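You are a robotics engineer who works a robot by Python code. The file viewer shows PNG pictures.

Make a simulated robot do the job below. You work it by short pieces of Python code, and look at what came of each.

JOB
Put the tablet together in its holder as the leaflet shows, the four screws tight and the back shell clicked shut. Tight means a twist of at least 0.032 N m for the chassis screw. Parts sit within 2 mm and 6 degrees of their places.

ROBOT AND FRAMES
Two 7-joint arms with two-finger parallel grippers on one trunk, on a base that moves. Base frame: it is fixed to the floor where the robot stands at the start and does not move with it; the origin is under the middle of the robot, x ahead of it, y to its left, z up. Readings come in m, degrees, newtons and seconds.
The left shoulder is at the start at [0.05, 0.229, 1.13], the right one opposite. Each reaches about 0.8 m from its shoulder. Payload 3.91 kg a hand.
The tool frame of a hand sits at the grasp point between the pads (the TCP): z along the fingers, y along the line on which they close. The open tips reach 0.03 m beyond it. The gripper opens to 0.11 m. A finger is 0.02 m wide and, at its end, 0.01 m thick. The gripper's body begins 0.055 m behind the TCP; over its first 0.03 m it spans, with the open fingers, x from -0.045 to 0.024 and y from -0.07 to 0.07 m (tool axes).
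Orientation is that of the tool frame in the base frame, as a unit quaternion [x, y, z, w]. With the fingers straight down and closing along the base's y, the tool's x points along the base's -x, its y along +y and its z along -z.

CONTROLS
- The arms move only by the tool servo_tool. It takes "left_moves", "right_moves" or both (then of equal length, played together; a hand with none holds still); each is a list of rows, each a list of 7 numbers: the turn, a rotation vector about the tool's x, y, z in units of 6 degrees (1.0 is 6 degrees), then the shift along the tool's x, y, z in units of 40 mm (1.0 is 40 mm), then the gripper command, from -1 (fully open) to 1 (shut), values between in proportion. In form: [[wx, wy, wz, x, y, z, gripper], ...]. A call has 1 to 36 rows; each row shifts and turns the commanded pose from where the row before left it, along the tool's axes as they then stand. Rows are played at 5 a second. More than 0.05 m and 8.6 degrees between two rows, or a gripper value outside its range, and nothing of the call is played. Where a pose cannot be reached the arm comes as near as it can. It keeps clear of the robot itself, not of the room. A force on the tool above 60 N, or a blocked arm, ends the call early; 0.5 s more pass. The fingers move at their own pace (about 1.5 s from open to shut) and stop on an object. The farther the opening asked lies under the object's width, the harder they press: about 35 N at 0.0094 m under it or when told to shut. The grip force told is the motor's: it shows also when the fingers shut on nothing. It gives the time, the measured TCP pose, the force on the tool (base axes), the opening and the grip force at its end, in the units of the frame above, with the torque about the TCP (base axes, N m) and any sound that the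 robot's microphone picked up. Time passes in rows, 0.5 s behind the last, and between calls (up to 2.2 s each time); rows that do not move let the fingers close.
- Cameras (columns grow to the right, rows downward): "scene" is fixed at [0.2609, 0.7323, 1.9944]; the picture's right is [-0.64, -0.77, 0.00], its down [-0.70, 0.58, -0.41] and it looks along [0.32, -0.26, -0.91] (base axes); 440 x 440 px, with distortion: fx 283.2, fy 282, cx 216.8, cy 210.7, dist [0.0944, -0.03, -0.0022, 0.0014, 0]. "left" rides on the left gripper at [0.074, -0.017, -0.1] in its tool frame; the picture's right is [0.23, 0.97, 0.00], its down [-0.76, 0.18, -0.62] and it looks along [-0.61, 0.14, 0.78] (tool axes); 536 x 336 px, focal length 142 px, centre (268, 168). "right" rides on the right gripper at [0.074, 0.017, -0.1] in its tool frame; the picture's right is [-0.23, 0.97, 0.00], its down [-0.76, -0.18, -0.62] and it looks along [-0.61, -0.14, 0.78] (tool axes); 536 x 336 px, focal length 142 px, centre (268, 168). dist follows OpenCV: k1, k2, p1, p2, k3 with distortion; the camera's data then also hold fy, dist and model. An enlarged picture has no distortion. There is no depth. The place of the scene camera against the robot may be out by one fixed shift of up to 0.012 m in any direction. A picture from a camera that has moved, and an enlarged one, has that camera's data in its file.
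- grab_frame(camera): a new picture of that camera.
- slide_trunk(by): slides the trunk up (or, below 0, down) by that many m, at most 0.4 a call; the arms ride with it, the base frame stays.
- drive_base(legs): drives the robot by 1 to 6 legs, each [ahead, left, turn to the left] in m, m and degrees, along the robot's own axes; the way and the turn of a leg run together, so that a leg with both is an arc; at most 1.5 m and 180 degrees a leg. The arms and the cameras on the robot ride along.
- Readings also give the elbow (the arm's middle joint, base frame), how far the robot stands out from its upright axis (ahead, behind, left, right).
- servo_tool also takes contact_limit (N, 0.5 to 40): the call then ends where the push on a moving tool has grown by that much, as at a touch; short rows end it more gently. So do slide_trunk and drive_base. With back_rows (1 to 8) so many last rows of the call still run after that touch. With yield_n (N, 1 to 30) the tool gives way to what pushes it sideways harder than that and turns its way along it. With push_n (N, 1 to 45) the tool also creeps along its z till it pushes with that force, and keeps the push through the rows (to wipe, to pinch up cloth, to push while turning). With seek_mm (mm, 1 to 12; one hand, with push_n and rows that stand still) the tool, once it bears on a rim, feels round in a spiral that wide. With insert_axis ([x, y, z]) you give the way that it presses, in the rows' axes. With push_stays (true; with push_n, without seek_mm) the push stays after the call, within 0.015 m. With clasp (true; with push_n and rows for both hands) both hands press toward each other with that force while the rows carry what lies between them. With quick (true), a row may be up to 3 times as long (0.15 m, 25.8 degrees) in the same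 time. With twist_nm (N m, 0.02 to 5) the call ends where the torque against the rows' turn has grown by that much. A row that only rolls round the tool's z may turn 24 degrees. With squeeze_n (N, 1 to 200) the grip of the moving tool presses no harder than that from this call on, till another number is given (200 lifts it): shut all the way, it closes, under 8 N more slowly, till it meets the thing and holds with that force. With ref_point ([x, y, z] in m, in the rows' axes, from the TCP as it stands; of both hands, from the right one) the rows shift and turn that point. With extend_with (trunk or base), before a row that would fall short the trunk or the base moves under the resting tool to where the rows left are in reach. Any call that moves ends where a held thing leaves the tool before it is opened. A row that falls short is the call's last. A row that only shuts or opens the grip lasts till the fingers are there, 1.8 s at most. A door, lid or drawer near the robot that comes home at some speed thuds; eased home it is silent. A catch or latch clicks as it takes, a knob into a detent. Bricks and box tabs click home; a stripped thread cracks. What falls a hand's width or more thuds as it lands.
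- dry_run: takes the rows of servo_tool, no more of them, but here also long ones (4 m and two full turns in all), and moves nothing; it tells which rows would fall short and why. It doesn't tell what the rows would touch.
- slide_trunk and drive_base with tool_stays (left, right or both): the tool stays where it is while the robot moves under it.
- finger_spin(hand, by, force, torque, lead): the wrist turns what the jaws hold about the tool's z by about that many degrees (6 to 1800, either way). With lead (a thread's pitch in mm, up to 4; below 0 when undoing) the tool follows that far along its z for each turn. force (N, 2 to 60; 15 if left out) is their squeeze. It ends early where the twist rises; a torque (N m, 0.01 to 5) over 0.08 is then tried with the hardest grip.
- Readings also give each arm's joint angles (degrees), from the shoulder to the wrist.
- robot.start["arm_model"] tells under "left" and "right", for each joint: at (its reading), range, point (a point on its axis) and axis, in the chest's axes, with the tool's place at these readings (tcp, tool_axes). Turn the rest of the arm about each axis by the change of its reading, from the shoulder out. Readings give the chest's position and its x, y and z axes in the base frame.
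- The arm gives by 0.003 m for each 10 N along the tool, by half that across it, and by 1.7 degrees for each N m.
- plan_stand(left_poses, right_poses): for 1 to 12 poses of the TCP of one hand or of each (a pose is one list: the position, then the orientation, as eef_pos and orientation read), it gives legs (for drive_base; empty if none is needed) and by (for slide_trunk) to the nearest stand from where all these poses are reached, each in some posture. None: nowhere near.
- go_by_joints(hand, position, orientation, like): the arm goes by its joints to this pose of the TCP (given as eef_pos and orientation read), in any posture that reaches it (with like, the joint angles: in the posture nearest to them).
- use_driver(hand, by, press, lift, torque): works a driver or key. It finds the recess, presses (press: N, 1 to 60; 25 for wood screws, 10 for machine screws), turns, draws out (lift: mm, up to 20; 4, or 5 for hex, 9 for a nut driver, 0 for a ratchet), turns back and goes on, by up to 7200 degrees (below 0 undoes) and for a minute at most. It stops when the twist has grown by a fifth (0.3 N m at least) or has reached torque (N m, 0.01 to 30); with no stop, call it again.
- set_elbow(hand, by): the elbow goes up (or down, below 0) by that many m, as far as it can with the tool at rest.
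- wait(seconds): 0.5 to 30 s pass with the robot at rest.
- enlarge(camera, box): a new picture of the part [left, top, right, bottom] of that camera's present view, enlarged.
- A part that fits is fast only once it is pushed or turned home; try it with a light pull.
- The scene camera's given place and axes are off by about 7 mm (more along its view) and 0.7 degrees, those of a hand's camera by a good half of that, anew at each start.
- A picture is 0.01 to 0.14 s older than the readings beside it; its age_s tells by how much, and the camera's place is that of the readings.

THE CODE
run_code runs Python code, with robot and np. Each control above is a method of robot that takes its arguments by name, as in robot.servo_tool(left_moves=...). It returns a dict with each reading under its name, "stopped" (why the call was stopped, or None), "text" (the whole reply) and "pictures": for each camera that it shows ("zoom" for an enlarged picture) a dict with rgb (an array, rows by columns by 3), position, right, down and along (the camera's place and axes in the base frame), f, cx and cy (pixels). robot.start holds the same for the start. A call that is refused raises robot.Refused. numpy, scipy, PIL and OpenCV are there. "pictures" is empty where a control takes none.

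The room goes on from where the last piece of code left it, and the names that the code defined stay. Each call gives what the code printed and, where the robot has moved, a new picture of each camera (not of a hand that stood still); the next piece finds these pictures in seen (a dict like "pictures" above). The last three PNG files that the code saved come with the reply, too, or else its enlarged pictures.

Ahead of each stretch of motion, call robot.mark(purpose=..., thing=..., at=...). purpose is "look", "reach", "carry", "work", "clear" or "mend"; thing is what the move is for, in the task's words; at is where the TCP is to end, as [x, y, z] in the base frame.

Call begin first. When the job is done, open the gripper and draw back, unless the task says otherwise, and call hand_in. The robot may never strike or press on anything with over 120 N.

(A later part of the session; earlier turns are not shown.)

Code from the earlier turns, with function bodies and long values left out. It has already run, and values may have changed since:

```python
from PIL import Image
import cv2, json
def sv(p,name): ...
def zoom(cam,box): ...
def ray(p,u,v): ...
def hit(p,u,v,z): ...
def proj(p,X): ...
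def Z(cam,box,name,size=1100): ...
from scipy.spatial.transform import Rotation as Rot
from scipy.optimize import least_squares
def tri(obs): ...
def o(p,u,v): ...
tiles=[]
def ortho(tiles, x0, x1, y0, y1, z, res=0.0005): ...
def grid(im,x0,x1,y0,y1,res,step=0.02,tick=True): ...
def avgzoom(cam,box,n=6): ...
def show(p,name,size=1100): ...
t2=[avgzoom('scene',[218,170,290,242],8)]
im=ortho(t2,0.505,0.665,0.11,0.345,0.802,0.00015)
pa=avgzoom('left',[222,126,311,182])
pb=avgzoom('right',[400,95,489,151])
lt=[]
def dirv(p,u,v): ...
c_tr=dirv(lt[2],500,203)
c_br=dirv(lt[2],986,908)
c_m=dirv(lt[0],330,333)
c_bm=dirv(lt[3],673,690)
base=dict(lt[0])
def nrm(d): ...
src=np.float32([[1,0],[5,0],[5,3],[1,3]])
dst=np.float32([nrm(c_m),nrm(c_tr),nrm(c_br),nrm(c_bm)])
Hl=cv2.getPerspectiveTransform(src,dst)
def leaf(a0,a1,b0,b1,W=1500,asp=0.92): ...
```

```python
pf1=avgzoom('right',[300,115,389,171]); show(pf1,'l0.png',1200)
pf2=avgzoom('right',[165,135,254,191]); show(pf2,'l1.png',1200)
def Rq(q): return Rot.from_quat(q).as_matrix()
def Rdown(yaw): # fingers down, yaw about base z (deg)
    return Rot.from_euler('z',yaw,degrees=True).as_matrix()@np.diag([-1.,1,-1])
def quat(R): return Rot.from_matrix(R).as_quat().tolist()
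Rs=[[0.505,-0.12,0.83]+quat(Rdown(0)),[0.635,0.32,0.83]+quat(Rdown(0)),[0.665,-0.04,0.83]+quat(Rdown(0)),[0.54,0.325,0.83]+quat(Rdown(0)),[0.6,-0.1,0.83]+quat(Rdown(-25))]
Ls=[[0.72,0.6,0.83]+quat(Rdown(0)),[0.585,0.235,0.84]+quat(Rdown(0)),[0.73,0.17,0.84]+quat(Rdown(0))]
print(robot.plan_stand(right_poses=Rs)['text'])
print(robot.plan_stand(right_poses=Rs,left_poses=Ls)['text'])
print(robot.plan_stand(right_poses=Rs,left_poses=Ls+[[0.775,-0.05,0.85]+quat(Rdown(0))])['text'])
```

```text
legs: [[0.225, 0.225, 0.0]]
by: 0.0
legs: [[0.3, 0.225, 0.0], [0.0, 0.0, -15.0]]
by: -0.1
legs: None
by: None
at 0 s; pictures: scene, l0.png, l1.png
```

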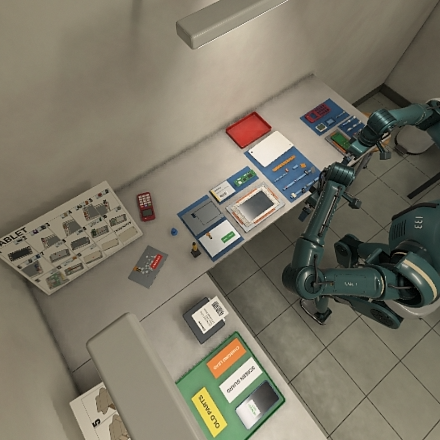

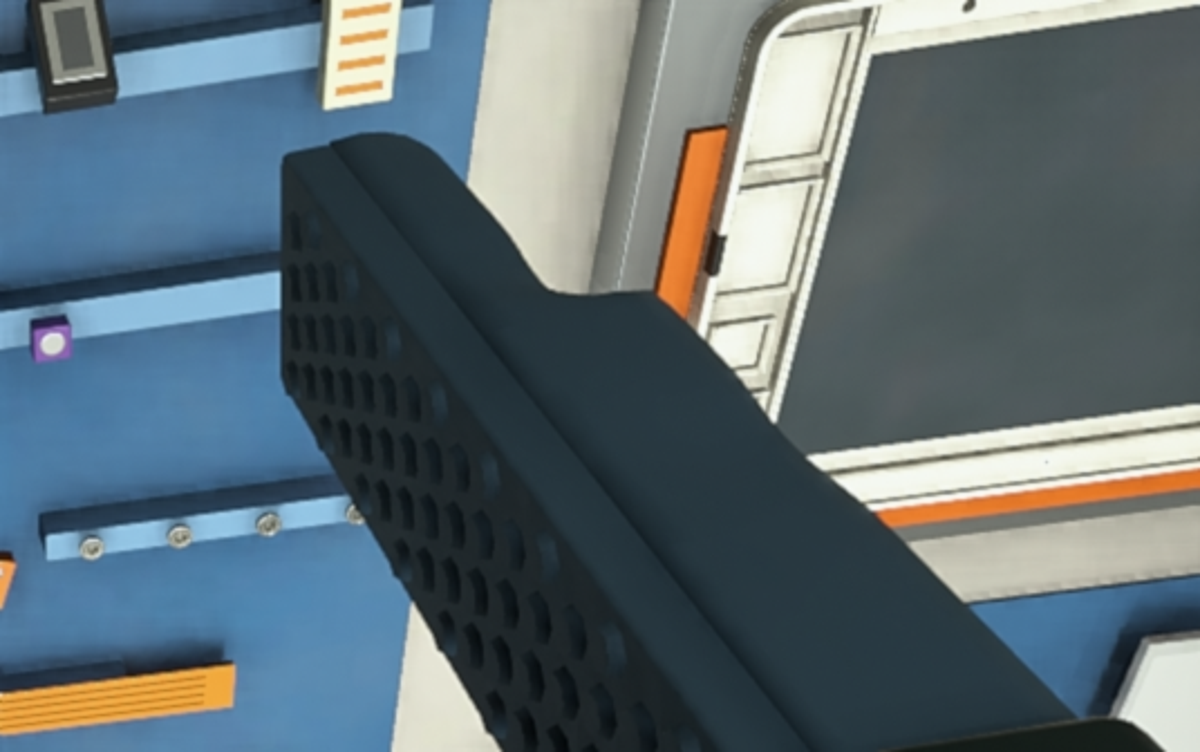

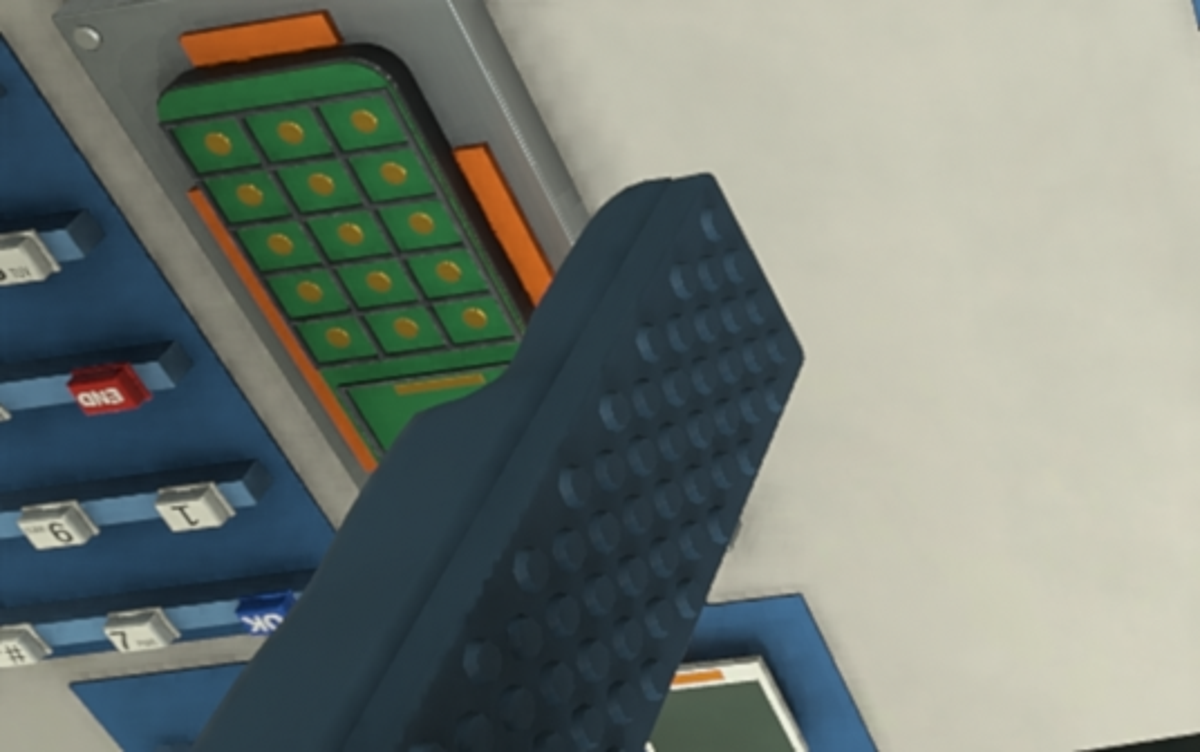

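```python
import time
AM=robot.start['arm_model']
def fk(hand,q,full=False):
    m=AM[hand]; R=np.eye(3); t=np.zeros(3); pts=[]
    for i in range(7):
        a=np.array(m['axis'][i]);a=a/np.linalg.norm(a);p=np.array(m['point'][i])
        pts.append(R@p+t)
        Ri=Rot.from_rotvec(a*np.radians(q[i]-m['at'][i])).as_matrix()
        t=t+R@(p-Ri@p); R=R@Ri
    P=R@np.array(m['tcp'])+t; Rt=R@np.array(m['tool_axes']).T
    return (P,Rt,pts) if full else (P,Rt)
def ik(hand,P,R,q0):
    rg=np.array(AM[hand]['range'])
    def f(q):
        p,r=fk(hand,q); return np.r_[(p-P)*1000,Rot.from_matrix(r@R.T).as_rotvec()*200,(q-q0)*0.003]
    s=least_squares(f,np.clip(q0,rg[:,0]+1,rg[:,1]-1),bounds=(rg[:,0],rg[:,1]),max_nfev=60)
    return s.x,np.linalg.norm(s.fun[:6])
qR=np.array(AM['right']['at']); qL=np.array(AM['left']['at'])
for st in ([0.2,0.2,1.13],[0.22,0.2,1.08],[0.2,0.24,1.1]):
    print(st)
    for P,yw in [([0.505,-0.12,0.83],0),([0.635,0.32,0.83],0),([0.635,0.32,0.83],90),([0.635,0.32,0.83],-90),([0.665,-0.04,0.83],90),([0.665,-0.04,0.83],-90),([0.54,0.14,0.83],0),([0.775,-0.05,0.86],0),([0.73,0.17,0.83],90)]:
        q,e=ik('right',np.array(P)-st,Rdown(yw),qR); print(' R',P,yw,q.round(0),round(e,1))
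    for P,yw in [([0.72,0.6,0.85],0),([0.585,0.235,0.86],0),([0.635,0.16,0.9],0),([0.74,0.29,0.86],0)]:
        q,e=ik('left',np.array(P)-st,Rdown(yw),qL); print(' L',P,yw,q.round(0),round(e,1))
for p,uv in ((pf1,[(283,158),(283,385)]),(pf2,[(711,174),(804,355)])):
    Rt=Rq(robot.start['right_orientation']);T=np.array(robot.start['right_eef_pos'])
    for u,v in uv:
        k=536/1200; d=Rt.T@ray(p,(u+.5)*k-.5,(v+.5)*k-.5); c=Rt.T@(p['position']-T)
        y=0.055*np.sign(d[1]); print(c.round(4),(c+d*(y-c[1])/d[1]).round(4), (c+d*(0.03-c[2])/d[2]).round(4))
```

```text
[0.2, 0.2, 1.13]
 R [0.505, -0.12, 0.83] 0 [  68.   82.  -91.  130. -108.   75. -129.] 0.0
 R [0.635, 0.32, 0.83] 0 [  74.   -8.  -90.   67. -105.   86. -104.] 0.0
 R [0.635, 0.32, 0.83] 90 [  94.  -10. -116.   80.  -90.   62. -172.] 43.6
 R [0.635, 0.32, 0.83] -90 [  70.   -8.  -84.   67. -112.   90.  -16.] 0.0
 R [0.665, -0.04, 0.83] 90 [ 113.   33. -147.  114. -113.   45. -172.] 76.2
 R [0.665, -0.04, 0.83] -90 [  65.   49.  -77.   98. -107.   87.  -42.] 0.0
 R [0.54, 0.14, 0.83] 0 [  68.   28.  -89.  117. -111.   90.  -92.] 0.0
 R [0.775, -0.05, 0.86] 0 [  77.   35.  -82.   67. -100.   86. -148.] 0.0
 R [0.73, 0.17, 0.83] 90 [ 110.    1. -142.   91.  -90.   37. -172.] 76.2
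 L [0.72, 0.6, 0.85] 0 [  88.   56. -104.   75.   93.  -75.   19.] 0.0
 L [0.585, 0.235, 0.86] 0 [  88.   22. -103.  107.   85.  -77.   86.] 0.0
 L [0.635, 0.16, 0.9] 0 [  93.    7. -101.   87.   94.  -79.   79.] 0.0
 L [0.74, 0.29, 0.86] 0 [  88.   19. -102.   73.   92.  -78.   53.] 0.0
[0.22, 0.2, 1.08]
 R [0.505, -0.12, 0.83] 0 [  74.   87.  -88.  137. -101.   81. -129.] 0.0
 R [0.635, 0.32, 0.83] 0 [  79.   -7.  -87.   75. -102.   91.  -99.] 0.0
 R [0.635, 0.32, 0.83] 90 [  95.   -6. -107.   85.  -90.   72. -172.] 36.2
 R [0.635, 0.32, 0.83] -90 [  74.   -7.  -82.   75. -108.   95.  -10.] 0.0
 R [0.665, -0.04, 0.83] 90 [ 122.   35. -147.  122. -108.   49. -172.] 79.7
 R [0.665, -0.04, 0.83] -90 [  70.   52.  -75.  106. -102.   92.  -38.] 0.0
 R [0.54, 0.14, 0.83] 0 [  72.   29.  -85.  123. -105.   96.  -87.] 0.0
 R [0.775, -0.05, 0.86] 0 [  80.   39.  -80.   76.  -98.   92. -144.] 0.0
 R [0.73, 0.17, 0.83] 90 [ 112.    7. -132.   97.  -90.   48. -172.] 74.8
 L [0.72, 0.6, 0.85] 0 [  95.   61. -104.   83.   94.  -80.   22.] 0.0
 L [0.585, 0.235, 0.86] 0 [  94.   23. -100.  113.   90.  -81.   90.] 0.0
 L [0.635, 0.16, 0.9] 0 [ 99.   8. -98.  92.  99. -83.  83.] 0.0
 L [0.74, 0.29, 0.86] 0 [  93.   23. -100.   81.   94.  -81.   57.] 0.0
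[0.2, 0.24, 1.1]
 R [0.505, -0.12, 0.83] 0 [  72.   89.  -90.  129. -101.   77. -138.] 0.0
 R [0.635, 0.32, 0.83] 0 [  77.   -0.  -88.   78. -104.   89. -102.] 0.0
 R [0.635, 0.32, 0.83] 90 [  98.   -2. -114.   89.  -90.   65. -172.] 41.8
 R [0.635, 0.32, 0.83] -90 [  71.   -1.  -81.   78. -110.   94.  -14.] 0.0
 R [0.665, -0.04, 0.83] 90 [ 117.   40. -147.  118. -115.   50. -172.] 93.6
 R [0.665, -0.04, 0.83] -90 [  69.   55.  -77.   99. -102.   88.  -47.] 0.0
 R [0.54, 0.14, 0.83] 0 [  70.   36.  -85.  123. -107.   92.  -95.] 0.0
 R [0.775, -0.05, 0.86] 0 [  79.   39.  -81.   67.  -99.   89. -153.] 0.0
 R [0.73, 0.17, 0.83] 90 [ 117.    4. -146.   98.  -90.   33. -172.] 80.3
 L [0.72, 0.6, 0.85] 0 [  92.   54. -103.   80.   93.  -78.   26.] 0.0
 L [0.585, 0.235, 0.86] 0 [  93.   15. -102.  103.   90.  -78.   88.] 0.0
 L [0.635, 0.16, 0.9] 0 [  96.   -0. -100.   80.   98.  -82.   79.] 0.0
 L [0.74, 0.29, 0.86] 0 [  90.   14. -100.   70.   94.  -81.   56.] 0.0
[ 0.073   0.017  -0.0984] [0.008  0.055  0.0347] [0.0103 0.0537 0.03  ]
[ 0.073   0.017  -0.0984] [-0.011   0.055   0.0347] [-0.008   0.0537  0.03  ]
[ 0.073   0.017  -0.0984] [ 0.0075 -0.055   0.0377] [ 0.0112 -0.0509  0.03  ]
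[ 0.073   0.017  -0.0984] [-0.0111 -0.055   0.0374] [-0.0065 -0.0511  0.03  ]
at 0 s; pictures: none, as the robot has not moved
```

```python
VIEWS={}
def cover(cam,u0,u1,v0,v1,n=1):
    out=[]
    for u in np.arange(u0,max(u1-89,u0)+75,75):
        for v in np.arange(v0,max(v1-56,v0)+44,44):
            u_=int(min(u,536-89));v_=int(min(v,336-56))
            out.append(avgzoom(cam,[u_,v_,u_+89,v_+56],n))
    return out
t0=time.time()
VIEWS['R0']=dict(cam='right',tiles=cover('right',165,520,70,200))
VIEWS['L0']=dict(cam='left',tiles=cover('left',110,400,80,215))
print(time.time()-t0,len(VIEWS['R0']['tiles']))
robot.mark(purpose='reach',thing='the tablet parts on the bench',at=[0.62,0.137,1.077])
r=robot.drive_base(legs=[[0.21,0.21,0]])
print(r['text'])
```

```text
8.924084663391113 15
time: 2.3
left_eef_pos: [0.5698, 0.4223, 1.1213]
left_orientation: [-0.001, 1.0, -0.001, -0.001]
left_wrist_force: [0.4, 0.5, 0.2]
left_torque: [-0.02, 0.03, -0.01]
left_width: 0.1103
left_grasp_force: 0.2
left_joint angles: [118.7, 53.6, -88.0, 115.5, 117.0, -104.7, 66.0]
left_elbow: [0.4347, 0.6757, 1.2274]
right_eef_pos: [0.6213, 0.139, 1.0764]
right_orientation: [0.0, 1.0, 0.0, -0.001]
right_wrist_force: [0.1, 0.2, -0.2]
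right_torque: [-0.02, 0.0, 0.0]
right_width: 0.1099
right_grasp_force: 0.1
right_joint angles: [93.6, 24.8, -69.2, 101.8, -81.8, 111.1, -100.9]
right_elbow: [0.5473, -0.134, 1.1538]
trunk travel left (down, up): [-0.35, 0.153]
robot x, y, heading: [0.2099, 0.2098, 0.0]
stands out: [0.456, 0.295, 0.528, 0.406]
chest position: [0.2106, 0.2119, 1.129]
chest axes: [[1.0, -0.0004, -0.0007], [0.0004, 1.0, -0.0008], [0.0007, 0.0008, 1.0]]
at 2 s; pictures: scene, right, left, 160_zoom.png, 161_zoom.png, 162_zoom.png
```

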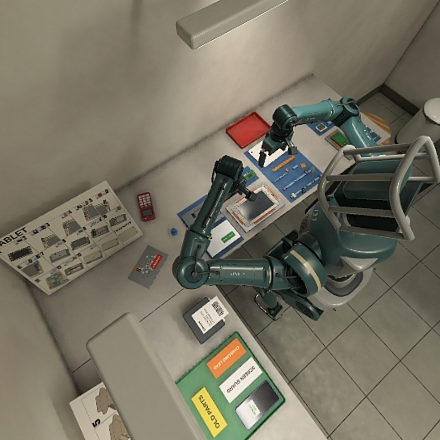

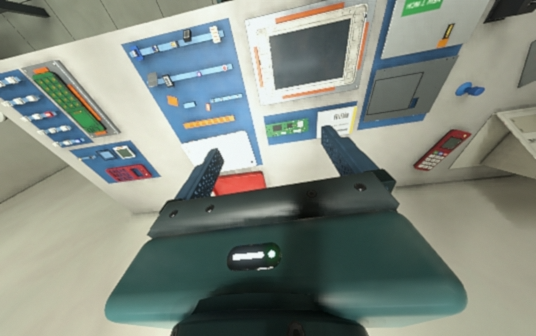

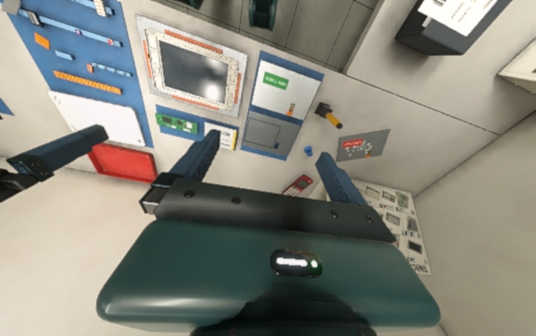

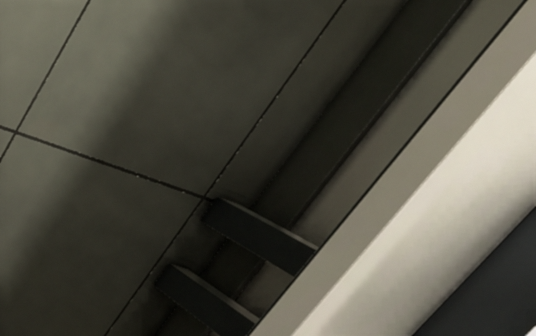

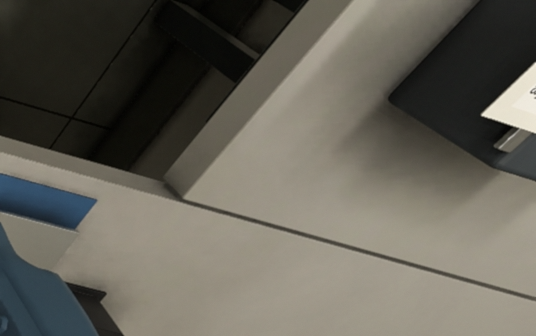

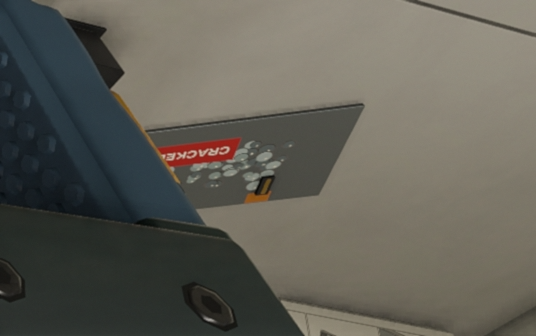

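```python
VIEWS['R1']=dict(cam='right',tiles=cover('right',110,500,0,190))
VIEWS['L1']=dict(cam='left',tiles=cover('left',0,370,0,190))
VIEWS['S0']=dict(cam='scene',tiles=tiles+t2)
for k in ('R0','R1','L0','L1'):
    p=VIEWS[k]['tiles'][0]; print(k,p['position'],p['right'],p['along'],p['f'],p['cx'],p['cy'])
CAL={'right':np.zeros(6),'left':np.zeros(6),'scene':np.zeros(6)}
def nompose(V):
    p=V['tiles'][0]; R=np.stack([p['right'],p['down'],p['along']],1); U,_,Vt=np.linalg.svd(R); return U@Vt,p['position'].copy()
def campose(V,cal=None,adj=None):
    R,c=nompose(V); k=CAL[V['cam']] if cal is None else cal
    a=V.get('adj',np.zeros(6)) if adj is None else adj
    c=c+R@k[3:]+a[3:]; R=Rot.from_rotvec(a[:3]).as_matrix()@R@Rot.from_rotvec(k[:3]).as_matrix(); return R,c
def pn(V,P,pose=None):
    R,c=campose(V) if pose is None else pose; q=(np.asarray(P,float)-c)@R; return q[...,:2]/np.maximum(q[...,2:],1e-4)
def rayn(V,n):
    R,c=campose(V); d=R@np.array([n[0],n[1],1.]); return c,d/np.linalg.norm(d)
def samplen(V,n):
    acc=np.zeros(n.shape[:-1]+(3,),np.float32); W=np.zeros(n.shape[:-1],np.float32)
    lo=n.reshape(-1,2).min(0);hi=n.reshape(-1,2).max(0)
    for p in V['tiles']:
        H,Wd=p['rgb'].shape[:2]; f=p['f']
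        if hi[0]*f+p['cx']<0 or lo[0]*f+p['cx']>Wd or hi[1]*f+p['cy']<0 or lo[1]*f+p['cy']>H: continue
        u=(n[...,0]*f+p['cx']+PO).astype(np.float32); v=(n[...,1]*f+p['cy']+PO).astype(np.float32)
        w=np.clip(np.minimum(np.minimum(u,Wd-1-u),np.minimum(v,H-1-v))-1,0,30)*(f/800)**4
        acc+=cv2.remap(p['rgb'].astype(np.float32),u,v,cv2.INTER_CUBIC)*w[...,None];W+=w
    return np.clip(acc/np.maximum(W,1e-9)[...,None],0,255),W>0
PO=-0.5
def orth(V,x0,x1,y0,y1,z,res):
    xs=x1-res*np.arange(int(round((x1-x0)/res))+1); ys=y1-res*np.arange(int(round((y1-y0)/res))+1)
    X,Y=np.meshgrid(xs,ys,indexing='ij'); P=np.stack([X,Y,np.full_like(X,z)],-1)
    return samplen(V,pn(V,P))[0].astype(np.uint8)
B=(0.47,0.80,-0.16,0.64)
Image.fromarray(grid(orth(VIEWS['R1'],*B,0.80,0.0005),*B,0.0005,0.05)).save('l0.png')
Image.fromarray(grid(orth(VIEWS['L1'],*B,0.80,0.0005),*B,0.0005,0.05)).save('l1.png')
```

```text
R0 [ 0.3368 -0.0556  1.175 ] [0.2266 0.9739 0.0013] [ 0.6074 -0.1403 -0.7819] 850.0 619.0 588.0
R1 [0.5461 0.1565 1.1747] [ 0.2276  0.9737 -0.0022] [ 0.6064 -0.1434 -0.7821] 850.0 949.0 1008.0
L0 [0.286  0.1951 1.2228] [-0.2298  0.9732 -0.0018] [ 0.6062  0.1417 -0.7825] 850.0 949.0 528.0
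L1 [0.4974 0.4065 1.2228] [-0.2297  0.9733 -0.0023] [ 0.6042  0.1408 -0.7842] 850.0 1608.0 1008.0
at 2 s; pictures: l0.png, l1.png
```

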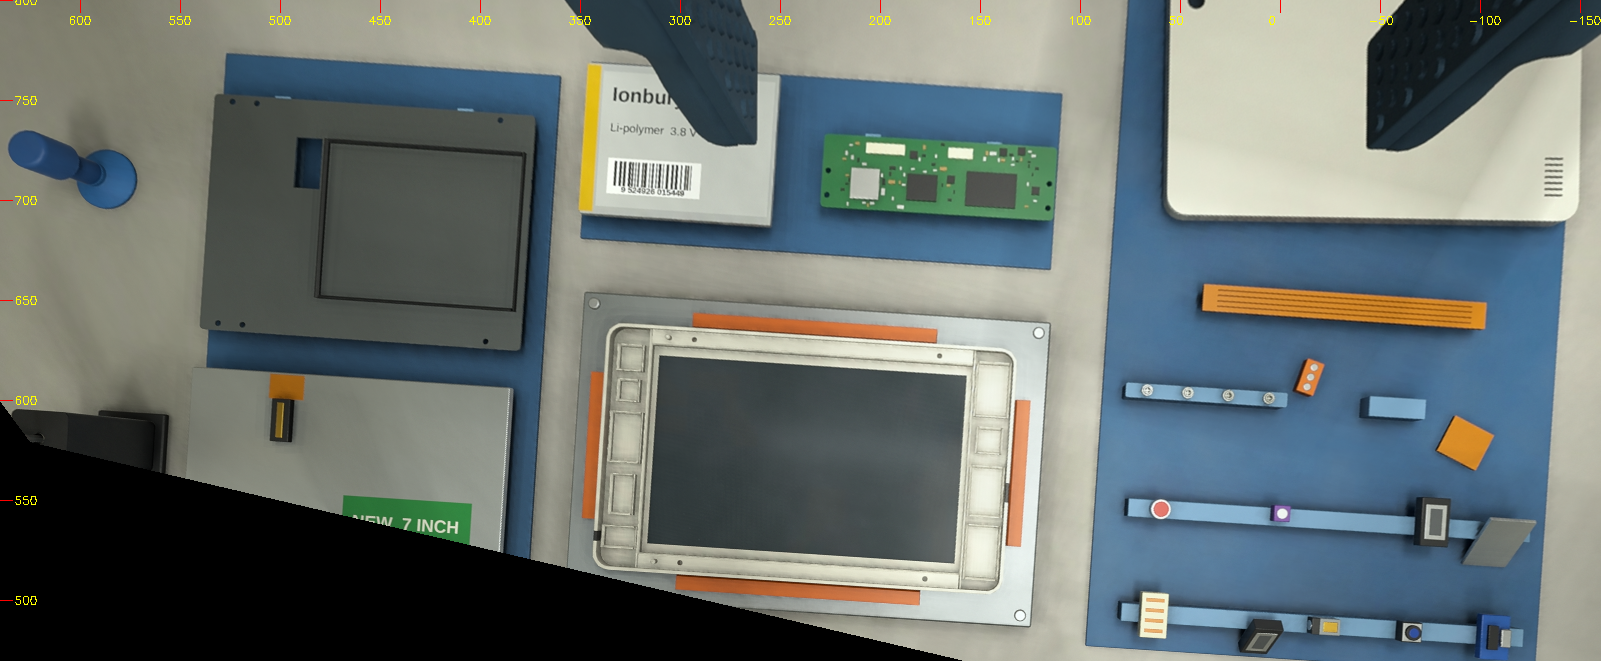

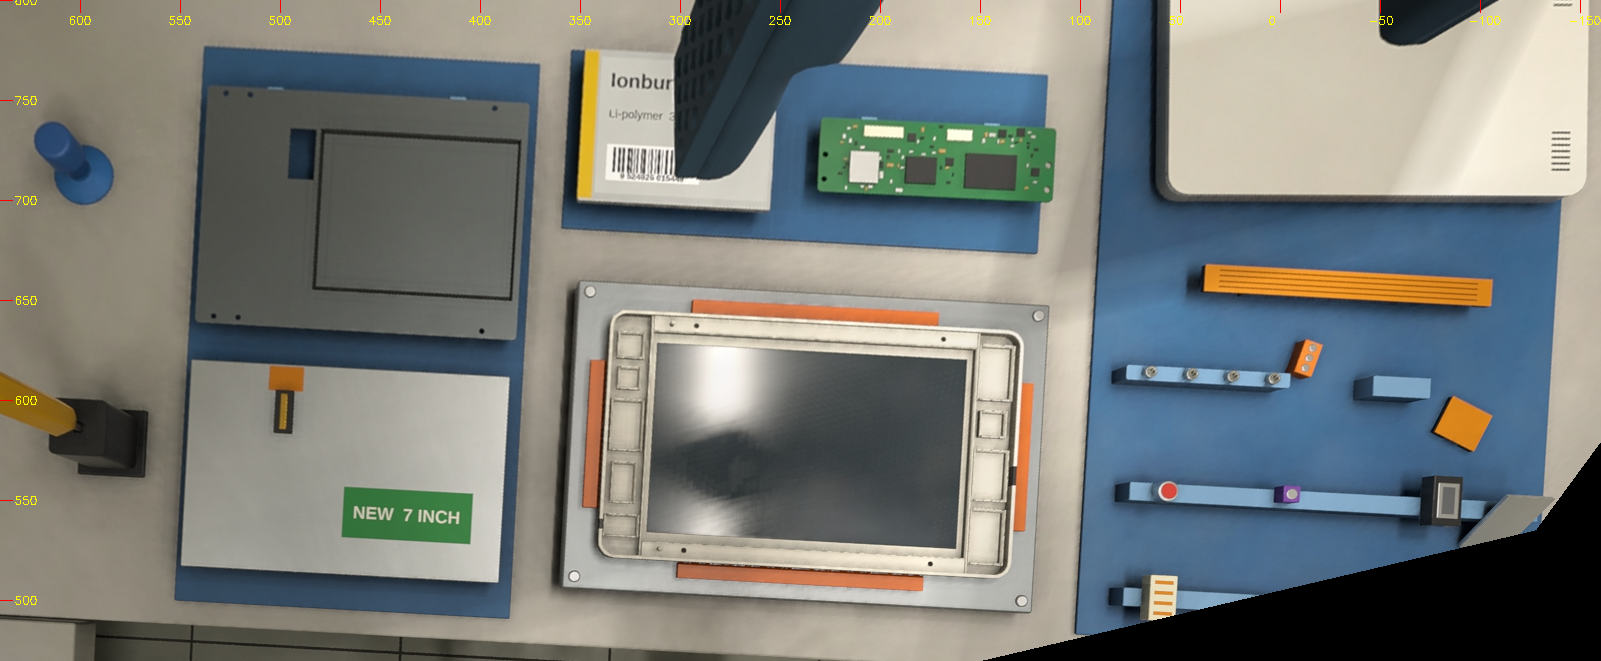

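```python
def patch(V,P,half,res,pose=None):
    k=np.arange(-int(round(half/res)),int(round(half/res))+1)*res
    X,Y=np.meshgrid(P[0]-k,P[1]-k,indexing='ij'); Q=np.stack([X,Y,np.full_like(X,P[2])],-1)
    return samplen(V,pn(V,Q,pose))
def feat(im,s):
    g=cv2.GaussianBlur(np.log(im.astype(np.float32)+25),(0,0),s)
    return np.sqrt((cv2.Sobel(g,cv2.CV_32F,1,0)**2+cv2.Sobel(g,cv2.CV_32F,0,1)**2).sum(-1))
def hitz(V,n,z):
    c,d=rayn(V,n); return c+d*(z-c[2])/d[2]
LM={}
def addlm(name,vk,n,z,half=0.003):
    LM[name]=dict(ref=vk,n=np.array(n),P=hitz(VIEWS[vk],n,z),half=half)
def match(name,V,search,half=None,res=0.0001,blur=0.0004):
    L=LM[name]; half=half or L['half']; Vr=VIEWS[L['ref']]
    P=L['P']; Pr=hitz(Vr,L['n'],P[2])
    R,c=campose(V)
    if (P-c)@R[:,2]<0.03: return None
    T,m1=patch(Vr,Pr,half,res); I,m2=patch(V,P,half+search,res)
    k=int(round(search/res))
    if m1.mean()<0.99 or m2[k:-k,k:-k].mean()<0.99: return None
    s=cv2.matchTemplate(feat(I,blur/res),feat(T,blur/res),cv2.TM_CCOEFF_NORMED)
    i,j=np.unravel_index(s.argmax(),s.shape)
    if i in(0,s.shape[0]-1) or j in(0,s.shape[1]-1): return None
    di=(s[i-1,j]-s[i+1,j])/(2*(s[i-1,j]-2*s[i,j]+s[i+1,j])); dj=(s[i,j-1]-s[i,j+1])/(2*(s[i,j-1]-2*s[i,j]+s[i,j+1]))
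    Q=P-np.array([(i+di-k)*res,(j+dj-k)*res,0]); return pn(V,Q),float(s[i,j]),Q
pk={'mL1':(204,46,.787),'mL2':(540,65,.787),'mL3':(175,599,.787),'mL4':(509,617,.787),'mM2':(1048,75,.787),'mM3':(562,228,.787),'mM4':(1036,253,.787),'mR3':(1075,632,.787),
'hFL':(696,325,.801),'hFR':(943,339,.801),'hNL':(683,550,.801),'hNR':(930,564,.801),
'sFL':(657,343,.798),'sFR':(967,358,.798),'sNL':(646,531,.798),'sNR':(956,548,.798),
'bFL':(590,291,.797),'bFR':(1038,315,.797),'bNL':(574,576,.797),'bNR':(1021,601,.797),
'o1':(694,300,.798),'o2':(938,313,.798),'o3':(676,577,.798),'o4':(922,590,.798),'o5':(590,360,.798),'o6':(583,506,.798),'o7':(1033,384,.798),'o8':(1025,531,.798),
'c1':(226,93,.798),'c2':(250,94,.798),'c3':(495,108,.798),'c4':(213,316,.798),'c5':(238,317,.798),'c6':(482,331,.798),
'd1':(345,487,.8),'d2':(473,494,.8),'d3':(342,537,.8),'d4':(470,544,.8),'p1':(825,154,.798),'p2':(824,178,.798),'p3':(1016,190,.8),
'f1':(1205,265,.798),'f2':(1492,280,.798),'g1':(1452,397,.789),'g2':(1492,416,.789),'g3':(1474,451,.789),'g4':(1435,432,.789),'motor':(1168,491,.801),'purple':(1292,494,.801)}
for k,(u,v,z) in pk.items():
    addlm(k,'L1',pn(VIEWS['L1'],[0.8-v*.0005,0.64-u*.0005,0.8]),z)
OBS={}
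for k in LM:
    OBS[(k,'L1')]=LM[k]['n']; row=[]
    for vk in ('R0','R1','L0','S0'):
        m=match(k,VIEWS[vk],0.016,0.014,0.0004,0.0006)
        if m and m[1]>0.55: OBS[(k,vk)]=m[0]; row.append(f"{vk}:{((m[2]-LM[k]['P'])[:2]*1000).round(0)} {m[1]:.2f}")
    print(k,*row)
Image.new('RGB',(8,8)).save('l0.png')
```

```text
mL1 R0:[5. 4.] 0.96 R1:[-4. -2.] 0.98 S0:[ 4. -6.] 0.97
mL2 R1:[-7. -2.] 0.70 S0:[ 5. -5.] 0.91
mL3 L0:[2. 4.] 0.83 S0:[ 4. -7.] 0.88
mL4 R0:[1. 3.] 0.80 L0:[3. 5.] 0.83 S0:[ 5. -8.] 0.94
mM2 R1:[-10.   0.] 0.99 S0:[ 6. -4.] 0.99
mM3 R0:[1. 3.] 0.87 R1:[-7. -2.] 0.81 L0:[4. 5.] 0.91 S0:[ 5. -6.] 0.90
mM4 R1:[-9.  1.] 0.98 L0:[4. 6.] 0.97 S0:[ 7. -4.] 0.98
mR3
hFL S0:[ 6. -6.] 0.85
hFR R1:[-8. -0.] 0.80 L0:[4. 5.] 0.62 S0:[ 7. -5.] 0.91
hNL R0:[14.  2.] 0.64 R1:[ 8. -2.] 0.61 S0:[ 6. -7.] 0.85
hNR R1:[-7.  1.] 0.84 S0:[ 7. -7.] 0.77
sFL R0:[2. 4.] 0.55 R1:[-7.  0.] 0.59 S0:[ 6. -7.] 0.72
sFR R1:[-8.  1.] 0.69 L0:[5. 6.] 0.59 S0:[ 7. -5.] 0.93
sNL R1:[-6.  1.] 0.56 S0:[ 7. -8.] 0.56
sNR R1:[-7.  4.] 0.59 S0:[ 7. -6.] 0.80
bFL S0:[ 6. -7.] 0.68
bFR R1:[  6. -14.] 0.68 L0:[5. 6.] 0.70 S0:[ 7. -5.] 0.89
bNL S0:[ 5. -8.] 0.69
bNR R1:[-7.  2.] 0.80 L0:[3. 5.] 0.62 S0:[ 7. -6.] 0.85
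o1 R0:[4. 8.] 0.56 R1:[-7.  2.] 0.75 S0:[ 6. -7.] 0.88
o2 R1:[-9.  3.] 0.75 L0:[8. 8.] 0.63 S0:[ 7. -5.] 0.90
o3 S0:[ 7. -8.] 0.65
o4 R1:[-7.  3.] 0.74 S0:[ 8. -6.] 0.68
o5 S0:[ 5. -8.] 0.70
o6 S0:[ 6. -8.] 0.69
o7 R1:[ 10. -13.] 0.62 L0:[6. 6.] 0.72 S0:[ 7. -5.] 0.89
o8 R0:[ -9. -16.] 0.73 R1:[7. 2.] 0.61 L0:[ 12. -10.] 0.71 S0:[ 7. -6.] 0.87
c1 R0:[-16.   2.] 0.76 R1:[ 15. -11.] 0.59 L0:[-15.   4.] 0.61
c2 R0:[ 3. -8.] 0.70 R1:[-5. -2.] 0.95 L0:[-14.  13.] 0.63 S0:[ 4. -7.] 0.93
c3 R1:[-6. -2.] 0.88 S0:[ 5. -6.] 0.92
c4 R1:[-4. -1.] 0.60 S0:[ 4. -7.] 0.72
c5 R0:[ 3. -7.] 0.84 R1:[-4. -1.] 0.95 S0:[ 4. -7.] 0.96
c6 R0:[2. 4.] 0.94 R1:[-5. -1.] 0.96 L0:[4. 5.] 0.91 S0:[ 5. -7.] 0.97
d1 R0:[3. 6.] 0.94 S0:[ 5. -8.] 0.97
d2 R0:[3. 6.] 0.90 R1:[-5.  1.] 0.95 L0:[4. 6.] 0.88 S0:[ 5. -8.] 0.87
d3 R0:[3. 6.] 0.94 S0:[ 5. -8.] 0.97
d4 R0:[3. 6.] 0.90 L0:[4. 6.] 0.89 S0:[ 5. -8.] 0.92
p1 R1:[-8.  0.] 0.59 L0:[5. 6.] 0.61 S0:[ 6. -5.] 0.92
p2 R1:[-8.  0.] 0.66 L0:[5. 6.] 0.63 S0:[ 6. -5.] 0.92
p3 R1:[-9.  0.] 0.83 L0:[4. 5.] 0.78 S0:[ 7. -5.] 0.77
f1 R0:[-3.  4.] 0.70 R1:[-10.   2.] 0.84 S0:[ 7. -4.] 0.86
f2 R0:[-5.  6.] 0.91 R1:[-12.   4.] 0.99 L0:[5. 6.] 0.91 S0:[ 8. -2.] 0.90
g1 R0:[-4.  6.] 0.86 R1:[-11.   4.] 0.91 L0:[5. 5.] 0.85 S0:[ 9. -3.] 0.93
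g2 R0:[-4.  6.] 0.98 R1:[-11.   5.] 0.99 L0:[5. 6.] 0.97 S0:[ 9. -2.] 0.94
g3 R0:[-4.  6.] 0.91 R1:[-11.   5.] 0.94 L0:[5. 6.] 0.89 S0:[ 9. -3.] 0.92
g4 R0:[-4.  5.] 0.90 R1:[-11.   4.] 0.95 L0:[5. 5.] 0.89 S0:[ 9. -3.] 0.96
motor R0:[-5. -9.] 0.59 R1:[-8.  3.] 0.82 S0:[ 8. -5.] 0.90
purple R0:[-5.  1.] 0.77 R1:[-9.  2.] 0.79 L0:[3. 4.] 0.75 S0:[ 8. -5.] 0.89
at 2 s; pictures: l0.png
```

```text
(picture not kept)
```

```python
from scipy.sparse import lil_matrix
SIGP=0.0007; SIGR=np.radians(0.12)
EXTRA=[]
def BA(verbose=True,fixlm=()):
    lms=[k for k in LM if sum(1 for (a,b) in OBS if a==k)>=2]; vks=sorted({b for a,b in OBS if a in lms})
    cams=['right','left','scene']; li={k:i for i,k in enumerate(lms)}; vi={k:i for i,k in enumerate(vks)}
    obs=[(a,b,n) for (a,b),n in OBS.items() if a in li]
    byv={vk:(np.array([li[a] for a,b,n in obs if b==vk]),np.array([n for a,b,n in obs if b==vk])) for vk in vks}
    x0=np.r_[np.concatenate([CAL[c] for c in cams]),np.concatenate([VIEWS[v].get('adj',np.zeros(6)) for v in vks]),np.concatenate([LM[k]['P'] for k in lms])]
    nv=len(vks)
    def res(x,raw=False):
        cal={c:x[6*i:6*i+6] for i,c in enumerate(cams)}; P=x[18+6*nv:].reshape(-1,3); out=[];rr={}
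        for vk in vks:
            V=VIEWS[vk]; a=x[18+6*vi[vk]:24+6*vi[vk]]; idx,n=byv[vk]
            e=(pn(V,P[idx],campose(V,cal[V['cam']],a))-n)*(1700 if V['cam']=='scene' else 850)/0.4
            rr[vk]=e*0.4
            s=np.linalg.norm(e,axis=1,keepdims=True)+1e-9; e=e/s*np.sqrt(4*np.log1p(s*s/4))
            out.append(e.ravel()); sc=1e-3 if V['cam']=='scene' else 1
            out.append(np.r_[a[:3]/SIGR/sc,a[3:]/SIGP/sc])
        for c in cams:
            out.append(np.r_[cal[c][:3]/np.radians(0.7 if c=='scene' else 0.35),cal[c][3:]/(0.01 if c=='scene' else 0.003)])
        for fn in EXTRA: out.append(fn(cal,{k:P[li[k]] for k in lms}))
        return rr if raw else np.concatenate(out)
    s=least_squares(res,x0,x_scale=1e-3,method='lm',max_nfev=20000)
    x=s.x; cov=np.linalg.inv(s.jac.T@s.jac); sd=np.sqrt(np.diag(cov))
    for i,c in enumerate(cams):
        CAL[c]=x[6*i:6*i+6].copy()
        if verbose: print(c,np.degrees(CAL[c][:3]).round(2),(CAL[c][3:]*1000).round(1),'sd',np.degrees(sd[6*i:6*i+3]).round(2),(sd[6*i+3:6*i+6]*1000).round(1))
    rr=res(x,True)
    for vk in vks:
        a=VIEWS[vk]['adj']=x[18+6*vi[vk]:24+6*vi[vk]].copy()
        if verbose: print(vk,len(rr[vk]),'med px',np.median(np.linalg.norm(rr[vk],axis=1)).round(2),np.degrees(a[:3]).round(2),(a[3:]*1000).round(1))
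    for k in lms: LM[k]['P']=x[18+6*nv+3*li[k]:21+6*nv+3*li[k]].copy(); LM[k]['sd']=sd[18+6*nv+3*li[k]:21+6*nv+3*li[k]]
    for k in LM:
        if k not in li: LM[k]['P']=hitz(VIEWS[LM[k]['ref']],LM[k]['n'],LM[k]['P'][2])
def rematch(vks,search=0.0015,thr=0.7,names=None):
    for k in (names or LM):
        for vk in vks:
            if vk==LM[k]['ref']: OBS[(k,vk)]=LM[k]['n']; continue
            OBS.pop((k,vk),None)
            m=match(k,VIEWS[vk],search)
            if m and m[1]>thr: OBS[(k,vk)]=m[0]
for key in [('hNL','R0'),('hNL','R1'),('bFR','R1'),('o7','R1'),('o8','R0'),('o8','R1'),('o8','L0'),('c1','R0'),('c1','R1'),('c1','L0'),('c2','R0'),('c2','L0'),('c5','R0'),('motor','R0')]: OBS.pop(key,None)
z0={k:LM[k]['P'][2] for k in LM}
BA()
for it in range(2):
    for k in LM:
        if sum(1 for a,b in OBS if a==k)<3: 
            LM[k]['P']=hitz(VIEWS['L1'],LM[k]['n'],z0[k]+np.median([LM[j]['P'][2]-z0[j] for j in LM]))
    rematch(['R0','R1','L0','L1','S0'],0.003 if it==0 else 0.0015); BA(it==1)
for k in LM: print(k,(LM[k]['P']*1000).round(1),sum(1 for a,b in OBS if a==k),end=' | ')
Image.new('RGB',(8,8)).save('l0.png')
```

```text
right [ 0.03  0.15 -0.45] [ 2.8  2.1 -0.7] sd [0.21 0.16 0.16] [2.2 2.2 2.1]
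left [0.16 0.08 0.23] [-2.6 -2.7 -1.4] sd [0.17 0.19 0.17] [2.1 2.1 2.1]
scene [-0.12  0.66  0.42] [-10.3   5.8  11.5] sd [0.23 0.14 0.14] [3.2 4.3 3.3]
L0 22 med px 0.26 [ 0.    0.03 -0.02] [ 0.1 -0.2 -0.1]
L1 47 med px 0.14 [ 0.02 -0.    0.01] [-0.3 -0.   0.1]
R0 17 med px 0.2 [-0.05  0.02  0.02] [-0.4  0.1 -0.2]
R1 32 med px 0.2 [ 0.03 -0.01  0.03] [0.5 0.  0.3]
S0 47 med px 0.2 [-0.  0. -0.] [ 0.  0. -0.]
right [ 0.01  0.16 -0.45] [ 3.2  1.9 -0.8] sd [0.21 0.16 0.15] [2.1 2.2 2.1]
left [0.16 0.12 0.23] [-2.9 -2.6 -1.4] sd [0.17 0.18 0.17] [2.1 2.1 2.1]
scene [-0.08  0.63  0.44] [-9.3  6.4 12.8] sd [0.23 0.13 0.13] [3.1 4.3 3.2]
L0 31 med px 0.2 [0.02 0.02 0.01] [ 0.1 -0.4 -0.1]
L1 48 med px 0.14 [-0.    0.01 -0.02] [-0.2  0.2  0.1]
R0 31 med px 0.21 [-0.06  0.01  0.01] [-0.4  0.3 -0.2]
R1 41 med px 0.16 [ 0.04 -0.01  0.05] [ 0.5 -0.1  0.3]
S0 46 med px 0.11 [-0.  0. -0.] [ 0.  0. -0.]
mL1 [775.7 536.8 795.3] 4 | mL2 [765.9 367.1 794.4] 4 | mL3 [496.8 552.6 794.2] 3 | mL4 [487.4 383.3 793.8] 4 | mM2 [759.5 111.7 795. ] 3 | mM3 [683.6 356.3 794.7] 5 | mM4 [670.2 117.6 794.7] 4 | mR3 [479.3  98.4 795.5] 1 | hFL [629.6 292.8 810.1] 5 | hFR [622.4 172.9 810. ] 4 | hNL [520.1 299.2 809.9] 5 | hNR [513.  179.  809.9] 5 | sFL [621.9 311.  806.5] 4 | sFR [614.1 159.3 806.7] 4 | sNL [529.8 316.4 806.6] 4 | sNR [521.  164.7 806.9] 4 | bFL [647.7 343.8 806.2] 2 | bFR [635.4 123.9 805.8] 4 | bNL [507.7 351.8 805.8] 2 | bNR [494.9 132.1 805.7] 4 | o1 [642.6 293.1 808. ] 5 | o2 [635.6 174.3 808.4] 4 | o3 [507.1 301.5 805.3] 2 | o4 [500.2 181.7 806.6] 5 | o5 [613.4 344.  808.1] 5 | o6 [542.1 347.6 807.2] 3 | o7 [600.9 128.1 808.4] 4 | o8 [529.1 131.4 806.9] 5 | c1 [745.2 522.4 806.4] 4 | c2 [744.6 510.5 806.6] 4 | c3 [737.3 390.3 806.6] 4 | c4 [636.  529.1 806.5] 4 | c5 [635.5 516.9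 806.3] 4 | c6 [628.3 396.9 806.1] 5 | d1 [551.4 464.2 808.6] 4 | d2 [547.8 401.5 808.7] 5 | d3 [527.  465.6 808.5] 3 | d4 [523.4 403.  808.8] 4 | p1 [714.1 228.7 806.8] 4 | p2 [702.4 229.1 806.8] 4 | p3 [695.8 135.8 807.4] 4 | f1 [659.7  41.9 805.5] 4 | f2 [651.5 -97.5 806.3] 5 | g1 [596.5 -88.6 797.2] 5 | g2 [ 586.9 -107.9  797.7] 5 | g3 [569.5 -99.4 797.3] 5 | g4 [579.1 -80.9 796.5] 5 | motor [548.2  64.1 810.5] 3 | purple [546.5   4.4 810.9] 5 |
at 2 s; pictures: l0.png
```

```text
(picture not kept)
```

```python
MOUNT={}
def nominal_mount(hand):
    s=1 if hand=='right' else -1
    Rs=[]
    for vk in (('R0','R1') if s>0 else ('L0','L1')):
        R,c=nompose(VIEWS[vk]); Rs.append(np.diag([-1.,1,-1]).T@R)
    return Rs
print([r.T.round(4) for r in nominal_mount('right')]); print([r.T.round(4) for r in nominal_mount('left')])
def crop(V,n0,halfpx=40,scale=5,gain=1.0):
    k=(np.arange(2*halfpx*scale)-halfpx*scale)/scale/850
    U,Vv=np.meshgrid(n0[0]+k,n0[1]+k); im=samplen(V,np.stack([U,Vv],-1))[0]
    im=(255*np.clip(im*gain/255,0,1)**0.6).astype(np.uint8)
    for t in range(0,2*halfpx*scale,50):
        cv2.line(im,(t,0),(t,6),(255,0,0),1);cv2.line(im,(0,t),(6,t),(255,0,0),1)
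    return im
def n_of(p,u,v,W):
    k=p['rgb'].shape[1]/W; return np.array([((u+.5)*k-p['cx'])/p['f'],((v+.5)*k-p['cy'])/p['f']])
TIPN={'right':[n_of(pf1,283,158,1200),n_of(pf1,283,385,1200),n_of(pf2,711,174,1200),n_of(pf2,804,355,1200)]}
TIPN['left']=[n*np.array([-1,1]) for n in TIPN['right']]
print(TIPN)
rows=[np.hstack([crop(VIEWS[vk],n) for n in TIPN[h]]) for h,vk in (('right','R1'),('right','R0'),('left','L1'))]
Image.fromarray(np.vstack(rows)).save('l0.png')
```

```text
[array([[-0.2266,  0.974 , -0.0013],
       [-0.7614, -0.1779, -0.6234],
       [-0.6074, -0.1403,  0.7819]]), array([[-0.2276,  0.9738,  0.0021],
       [-0.7619, -0.1767, -0.6232],
       [-0.6064, -0.1435,  0.7821]])]
[array([[ 0.2298,  0.9732,  0.0018],
       [-0.7614,  0.181 , -0.6225],
       [-0.6062,  0.1417,  0.7826]]), array([[ 0.2297,  0.9733,  0.0023],
       [-0.763 ,  0.1815, -0.6204],
       [-0.6042,  0.1408,  0.7843]])]
{'right': [array([ 0.37368235, -0.29082745]), array([ 0.37368235, -0.17154118]), array([-0.35434902, -0.14124314]), array([-0.30547843, -0.04612941])], 'left': [array([-0.37368235, -0.29082745]), array([-0.37368235, -0.17154118]), array([ 0.35434902, -0.14124314]), array([ 0.30547843, -0.04612941])]}
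at 2 s; pictures: l0.png
```

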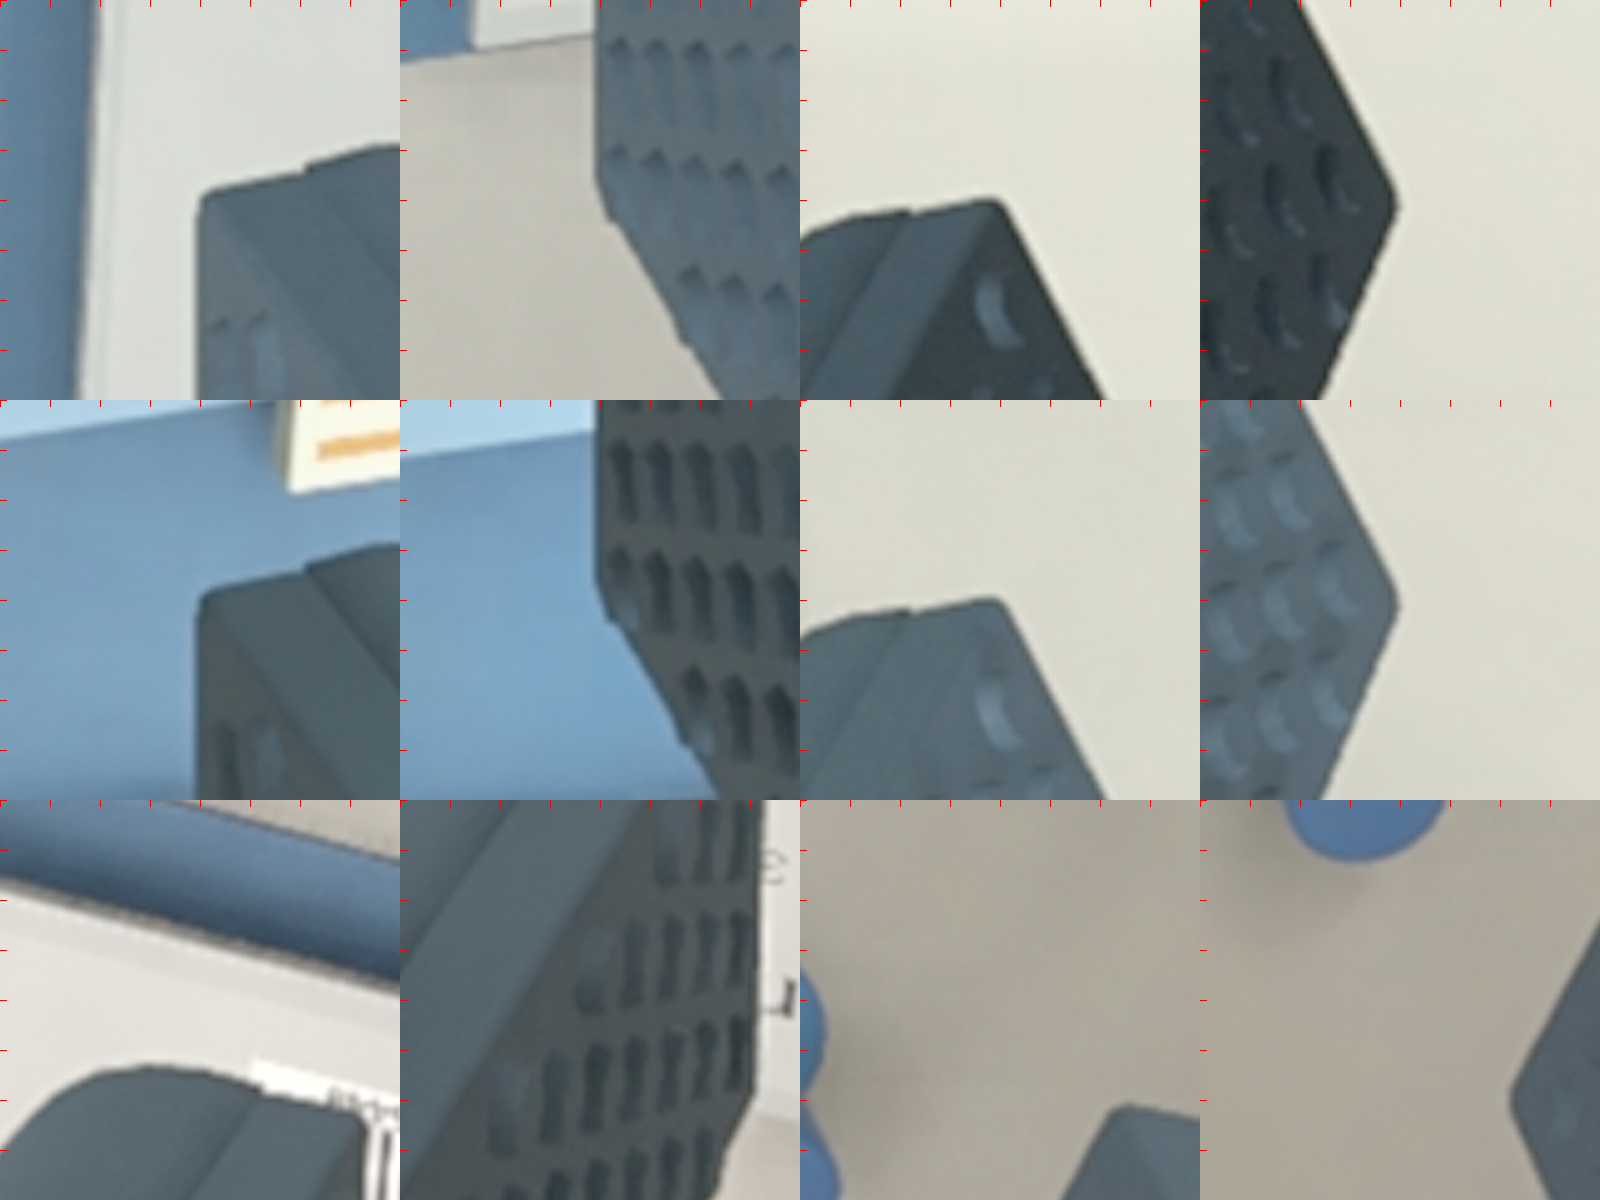

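```python
pr_={'right':[(198,195),(196,181),(200,196),(201,205)],'left':[(368,316),(354,297),(317,303),(308,299)]}
TIPO={h:np.array([TIPN[h][i]+(np.array(pr_[h][i])-200)/5/850 for i in range(4)]) for h in pr_}
def mkmount(s):
    al=np.array([-0.6060,-0.1410*s,0.7828]);al/=np.linalg.norm(al); rt=np.cross(al,[0,0,1.]);rt/=np.linalg.norm(rt); 
    if rt[1]<0: rt=-rt
    return np.stack([rt,np.cross(al,rt),al],1),np.array([0.074,0.017*s,-0.1])
MOUNT={'right':mkmount(1),'left':mkmount(-1)}; print(MOUNT['right'][0].T.round(4))
def cam_in_tool(h,cal=None):
    k=CAL[h] if cal is None else cal; R,t=MOUNT[h]; return R@Rot.from_rotvec(k[:3]).as_matrix(),t+R@k[3:]
def tipres(h,cal,hw,zt=0.03,w=0.11):
    s=1 if h=='right' else -1
    P=np.array([[hw,s*w/2,zt],[-hw,s*w/2,zt],[hw,-s*w/2,zt],[-hw,-s*w/2,zt]])
    R,t=cam_in_tool(h,cal); q=(P-t)@R; return (q[:,:2]/q[:,2:]-TIPO[h])*850
for h in ('right','left'):
    s=least_squares(lambda x:np.r_[tipres(h,x[:6],x[6]).ravel()/0.5,(x[:3]-CAL[h][:3])/np.radians(0.3)],np.r_[CAL[h],0.01],x_scale=1e-3)
    print(h,np.degrees(s.x[:3]).round(2),(s.x[3:]*1000).round(2),s.fun[:8].round(1)*.5)
Image.new('RGB',(8,8)).save('l0.png')
```

```text
[[-0.2266  0.974   0.    ]
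 [-0.7625 -0.1774 -0.6222]
 [-0.606  -0.141   0.7828]]
right [ 0.12  0.25 -0.29] [-1.09  3.17 -4.28  9.41] [ 0.1  -0.35 -0.1   0.45  0.    0.45 -0.   -0.5 ]
left [0.18 0.18 0.37] [-5.09 -0.45 -5.77  9.48] [-0.25 -0.05  0.25 -0.    0.05  0.05 -0.05  0.  ]
at 2 s; pictures: l0.png
```

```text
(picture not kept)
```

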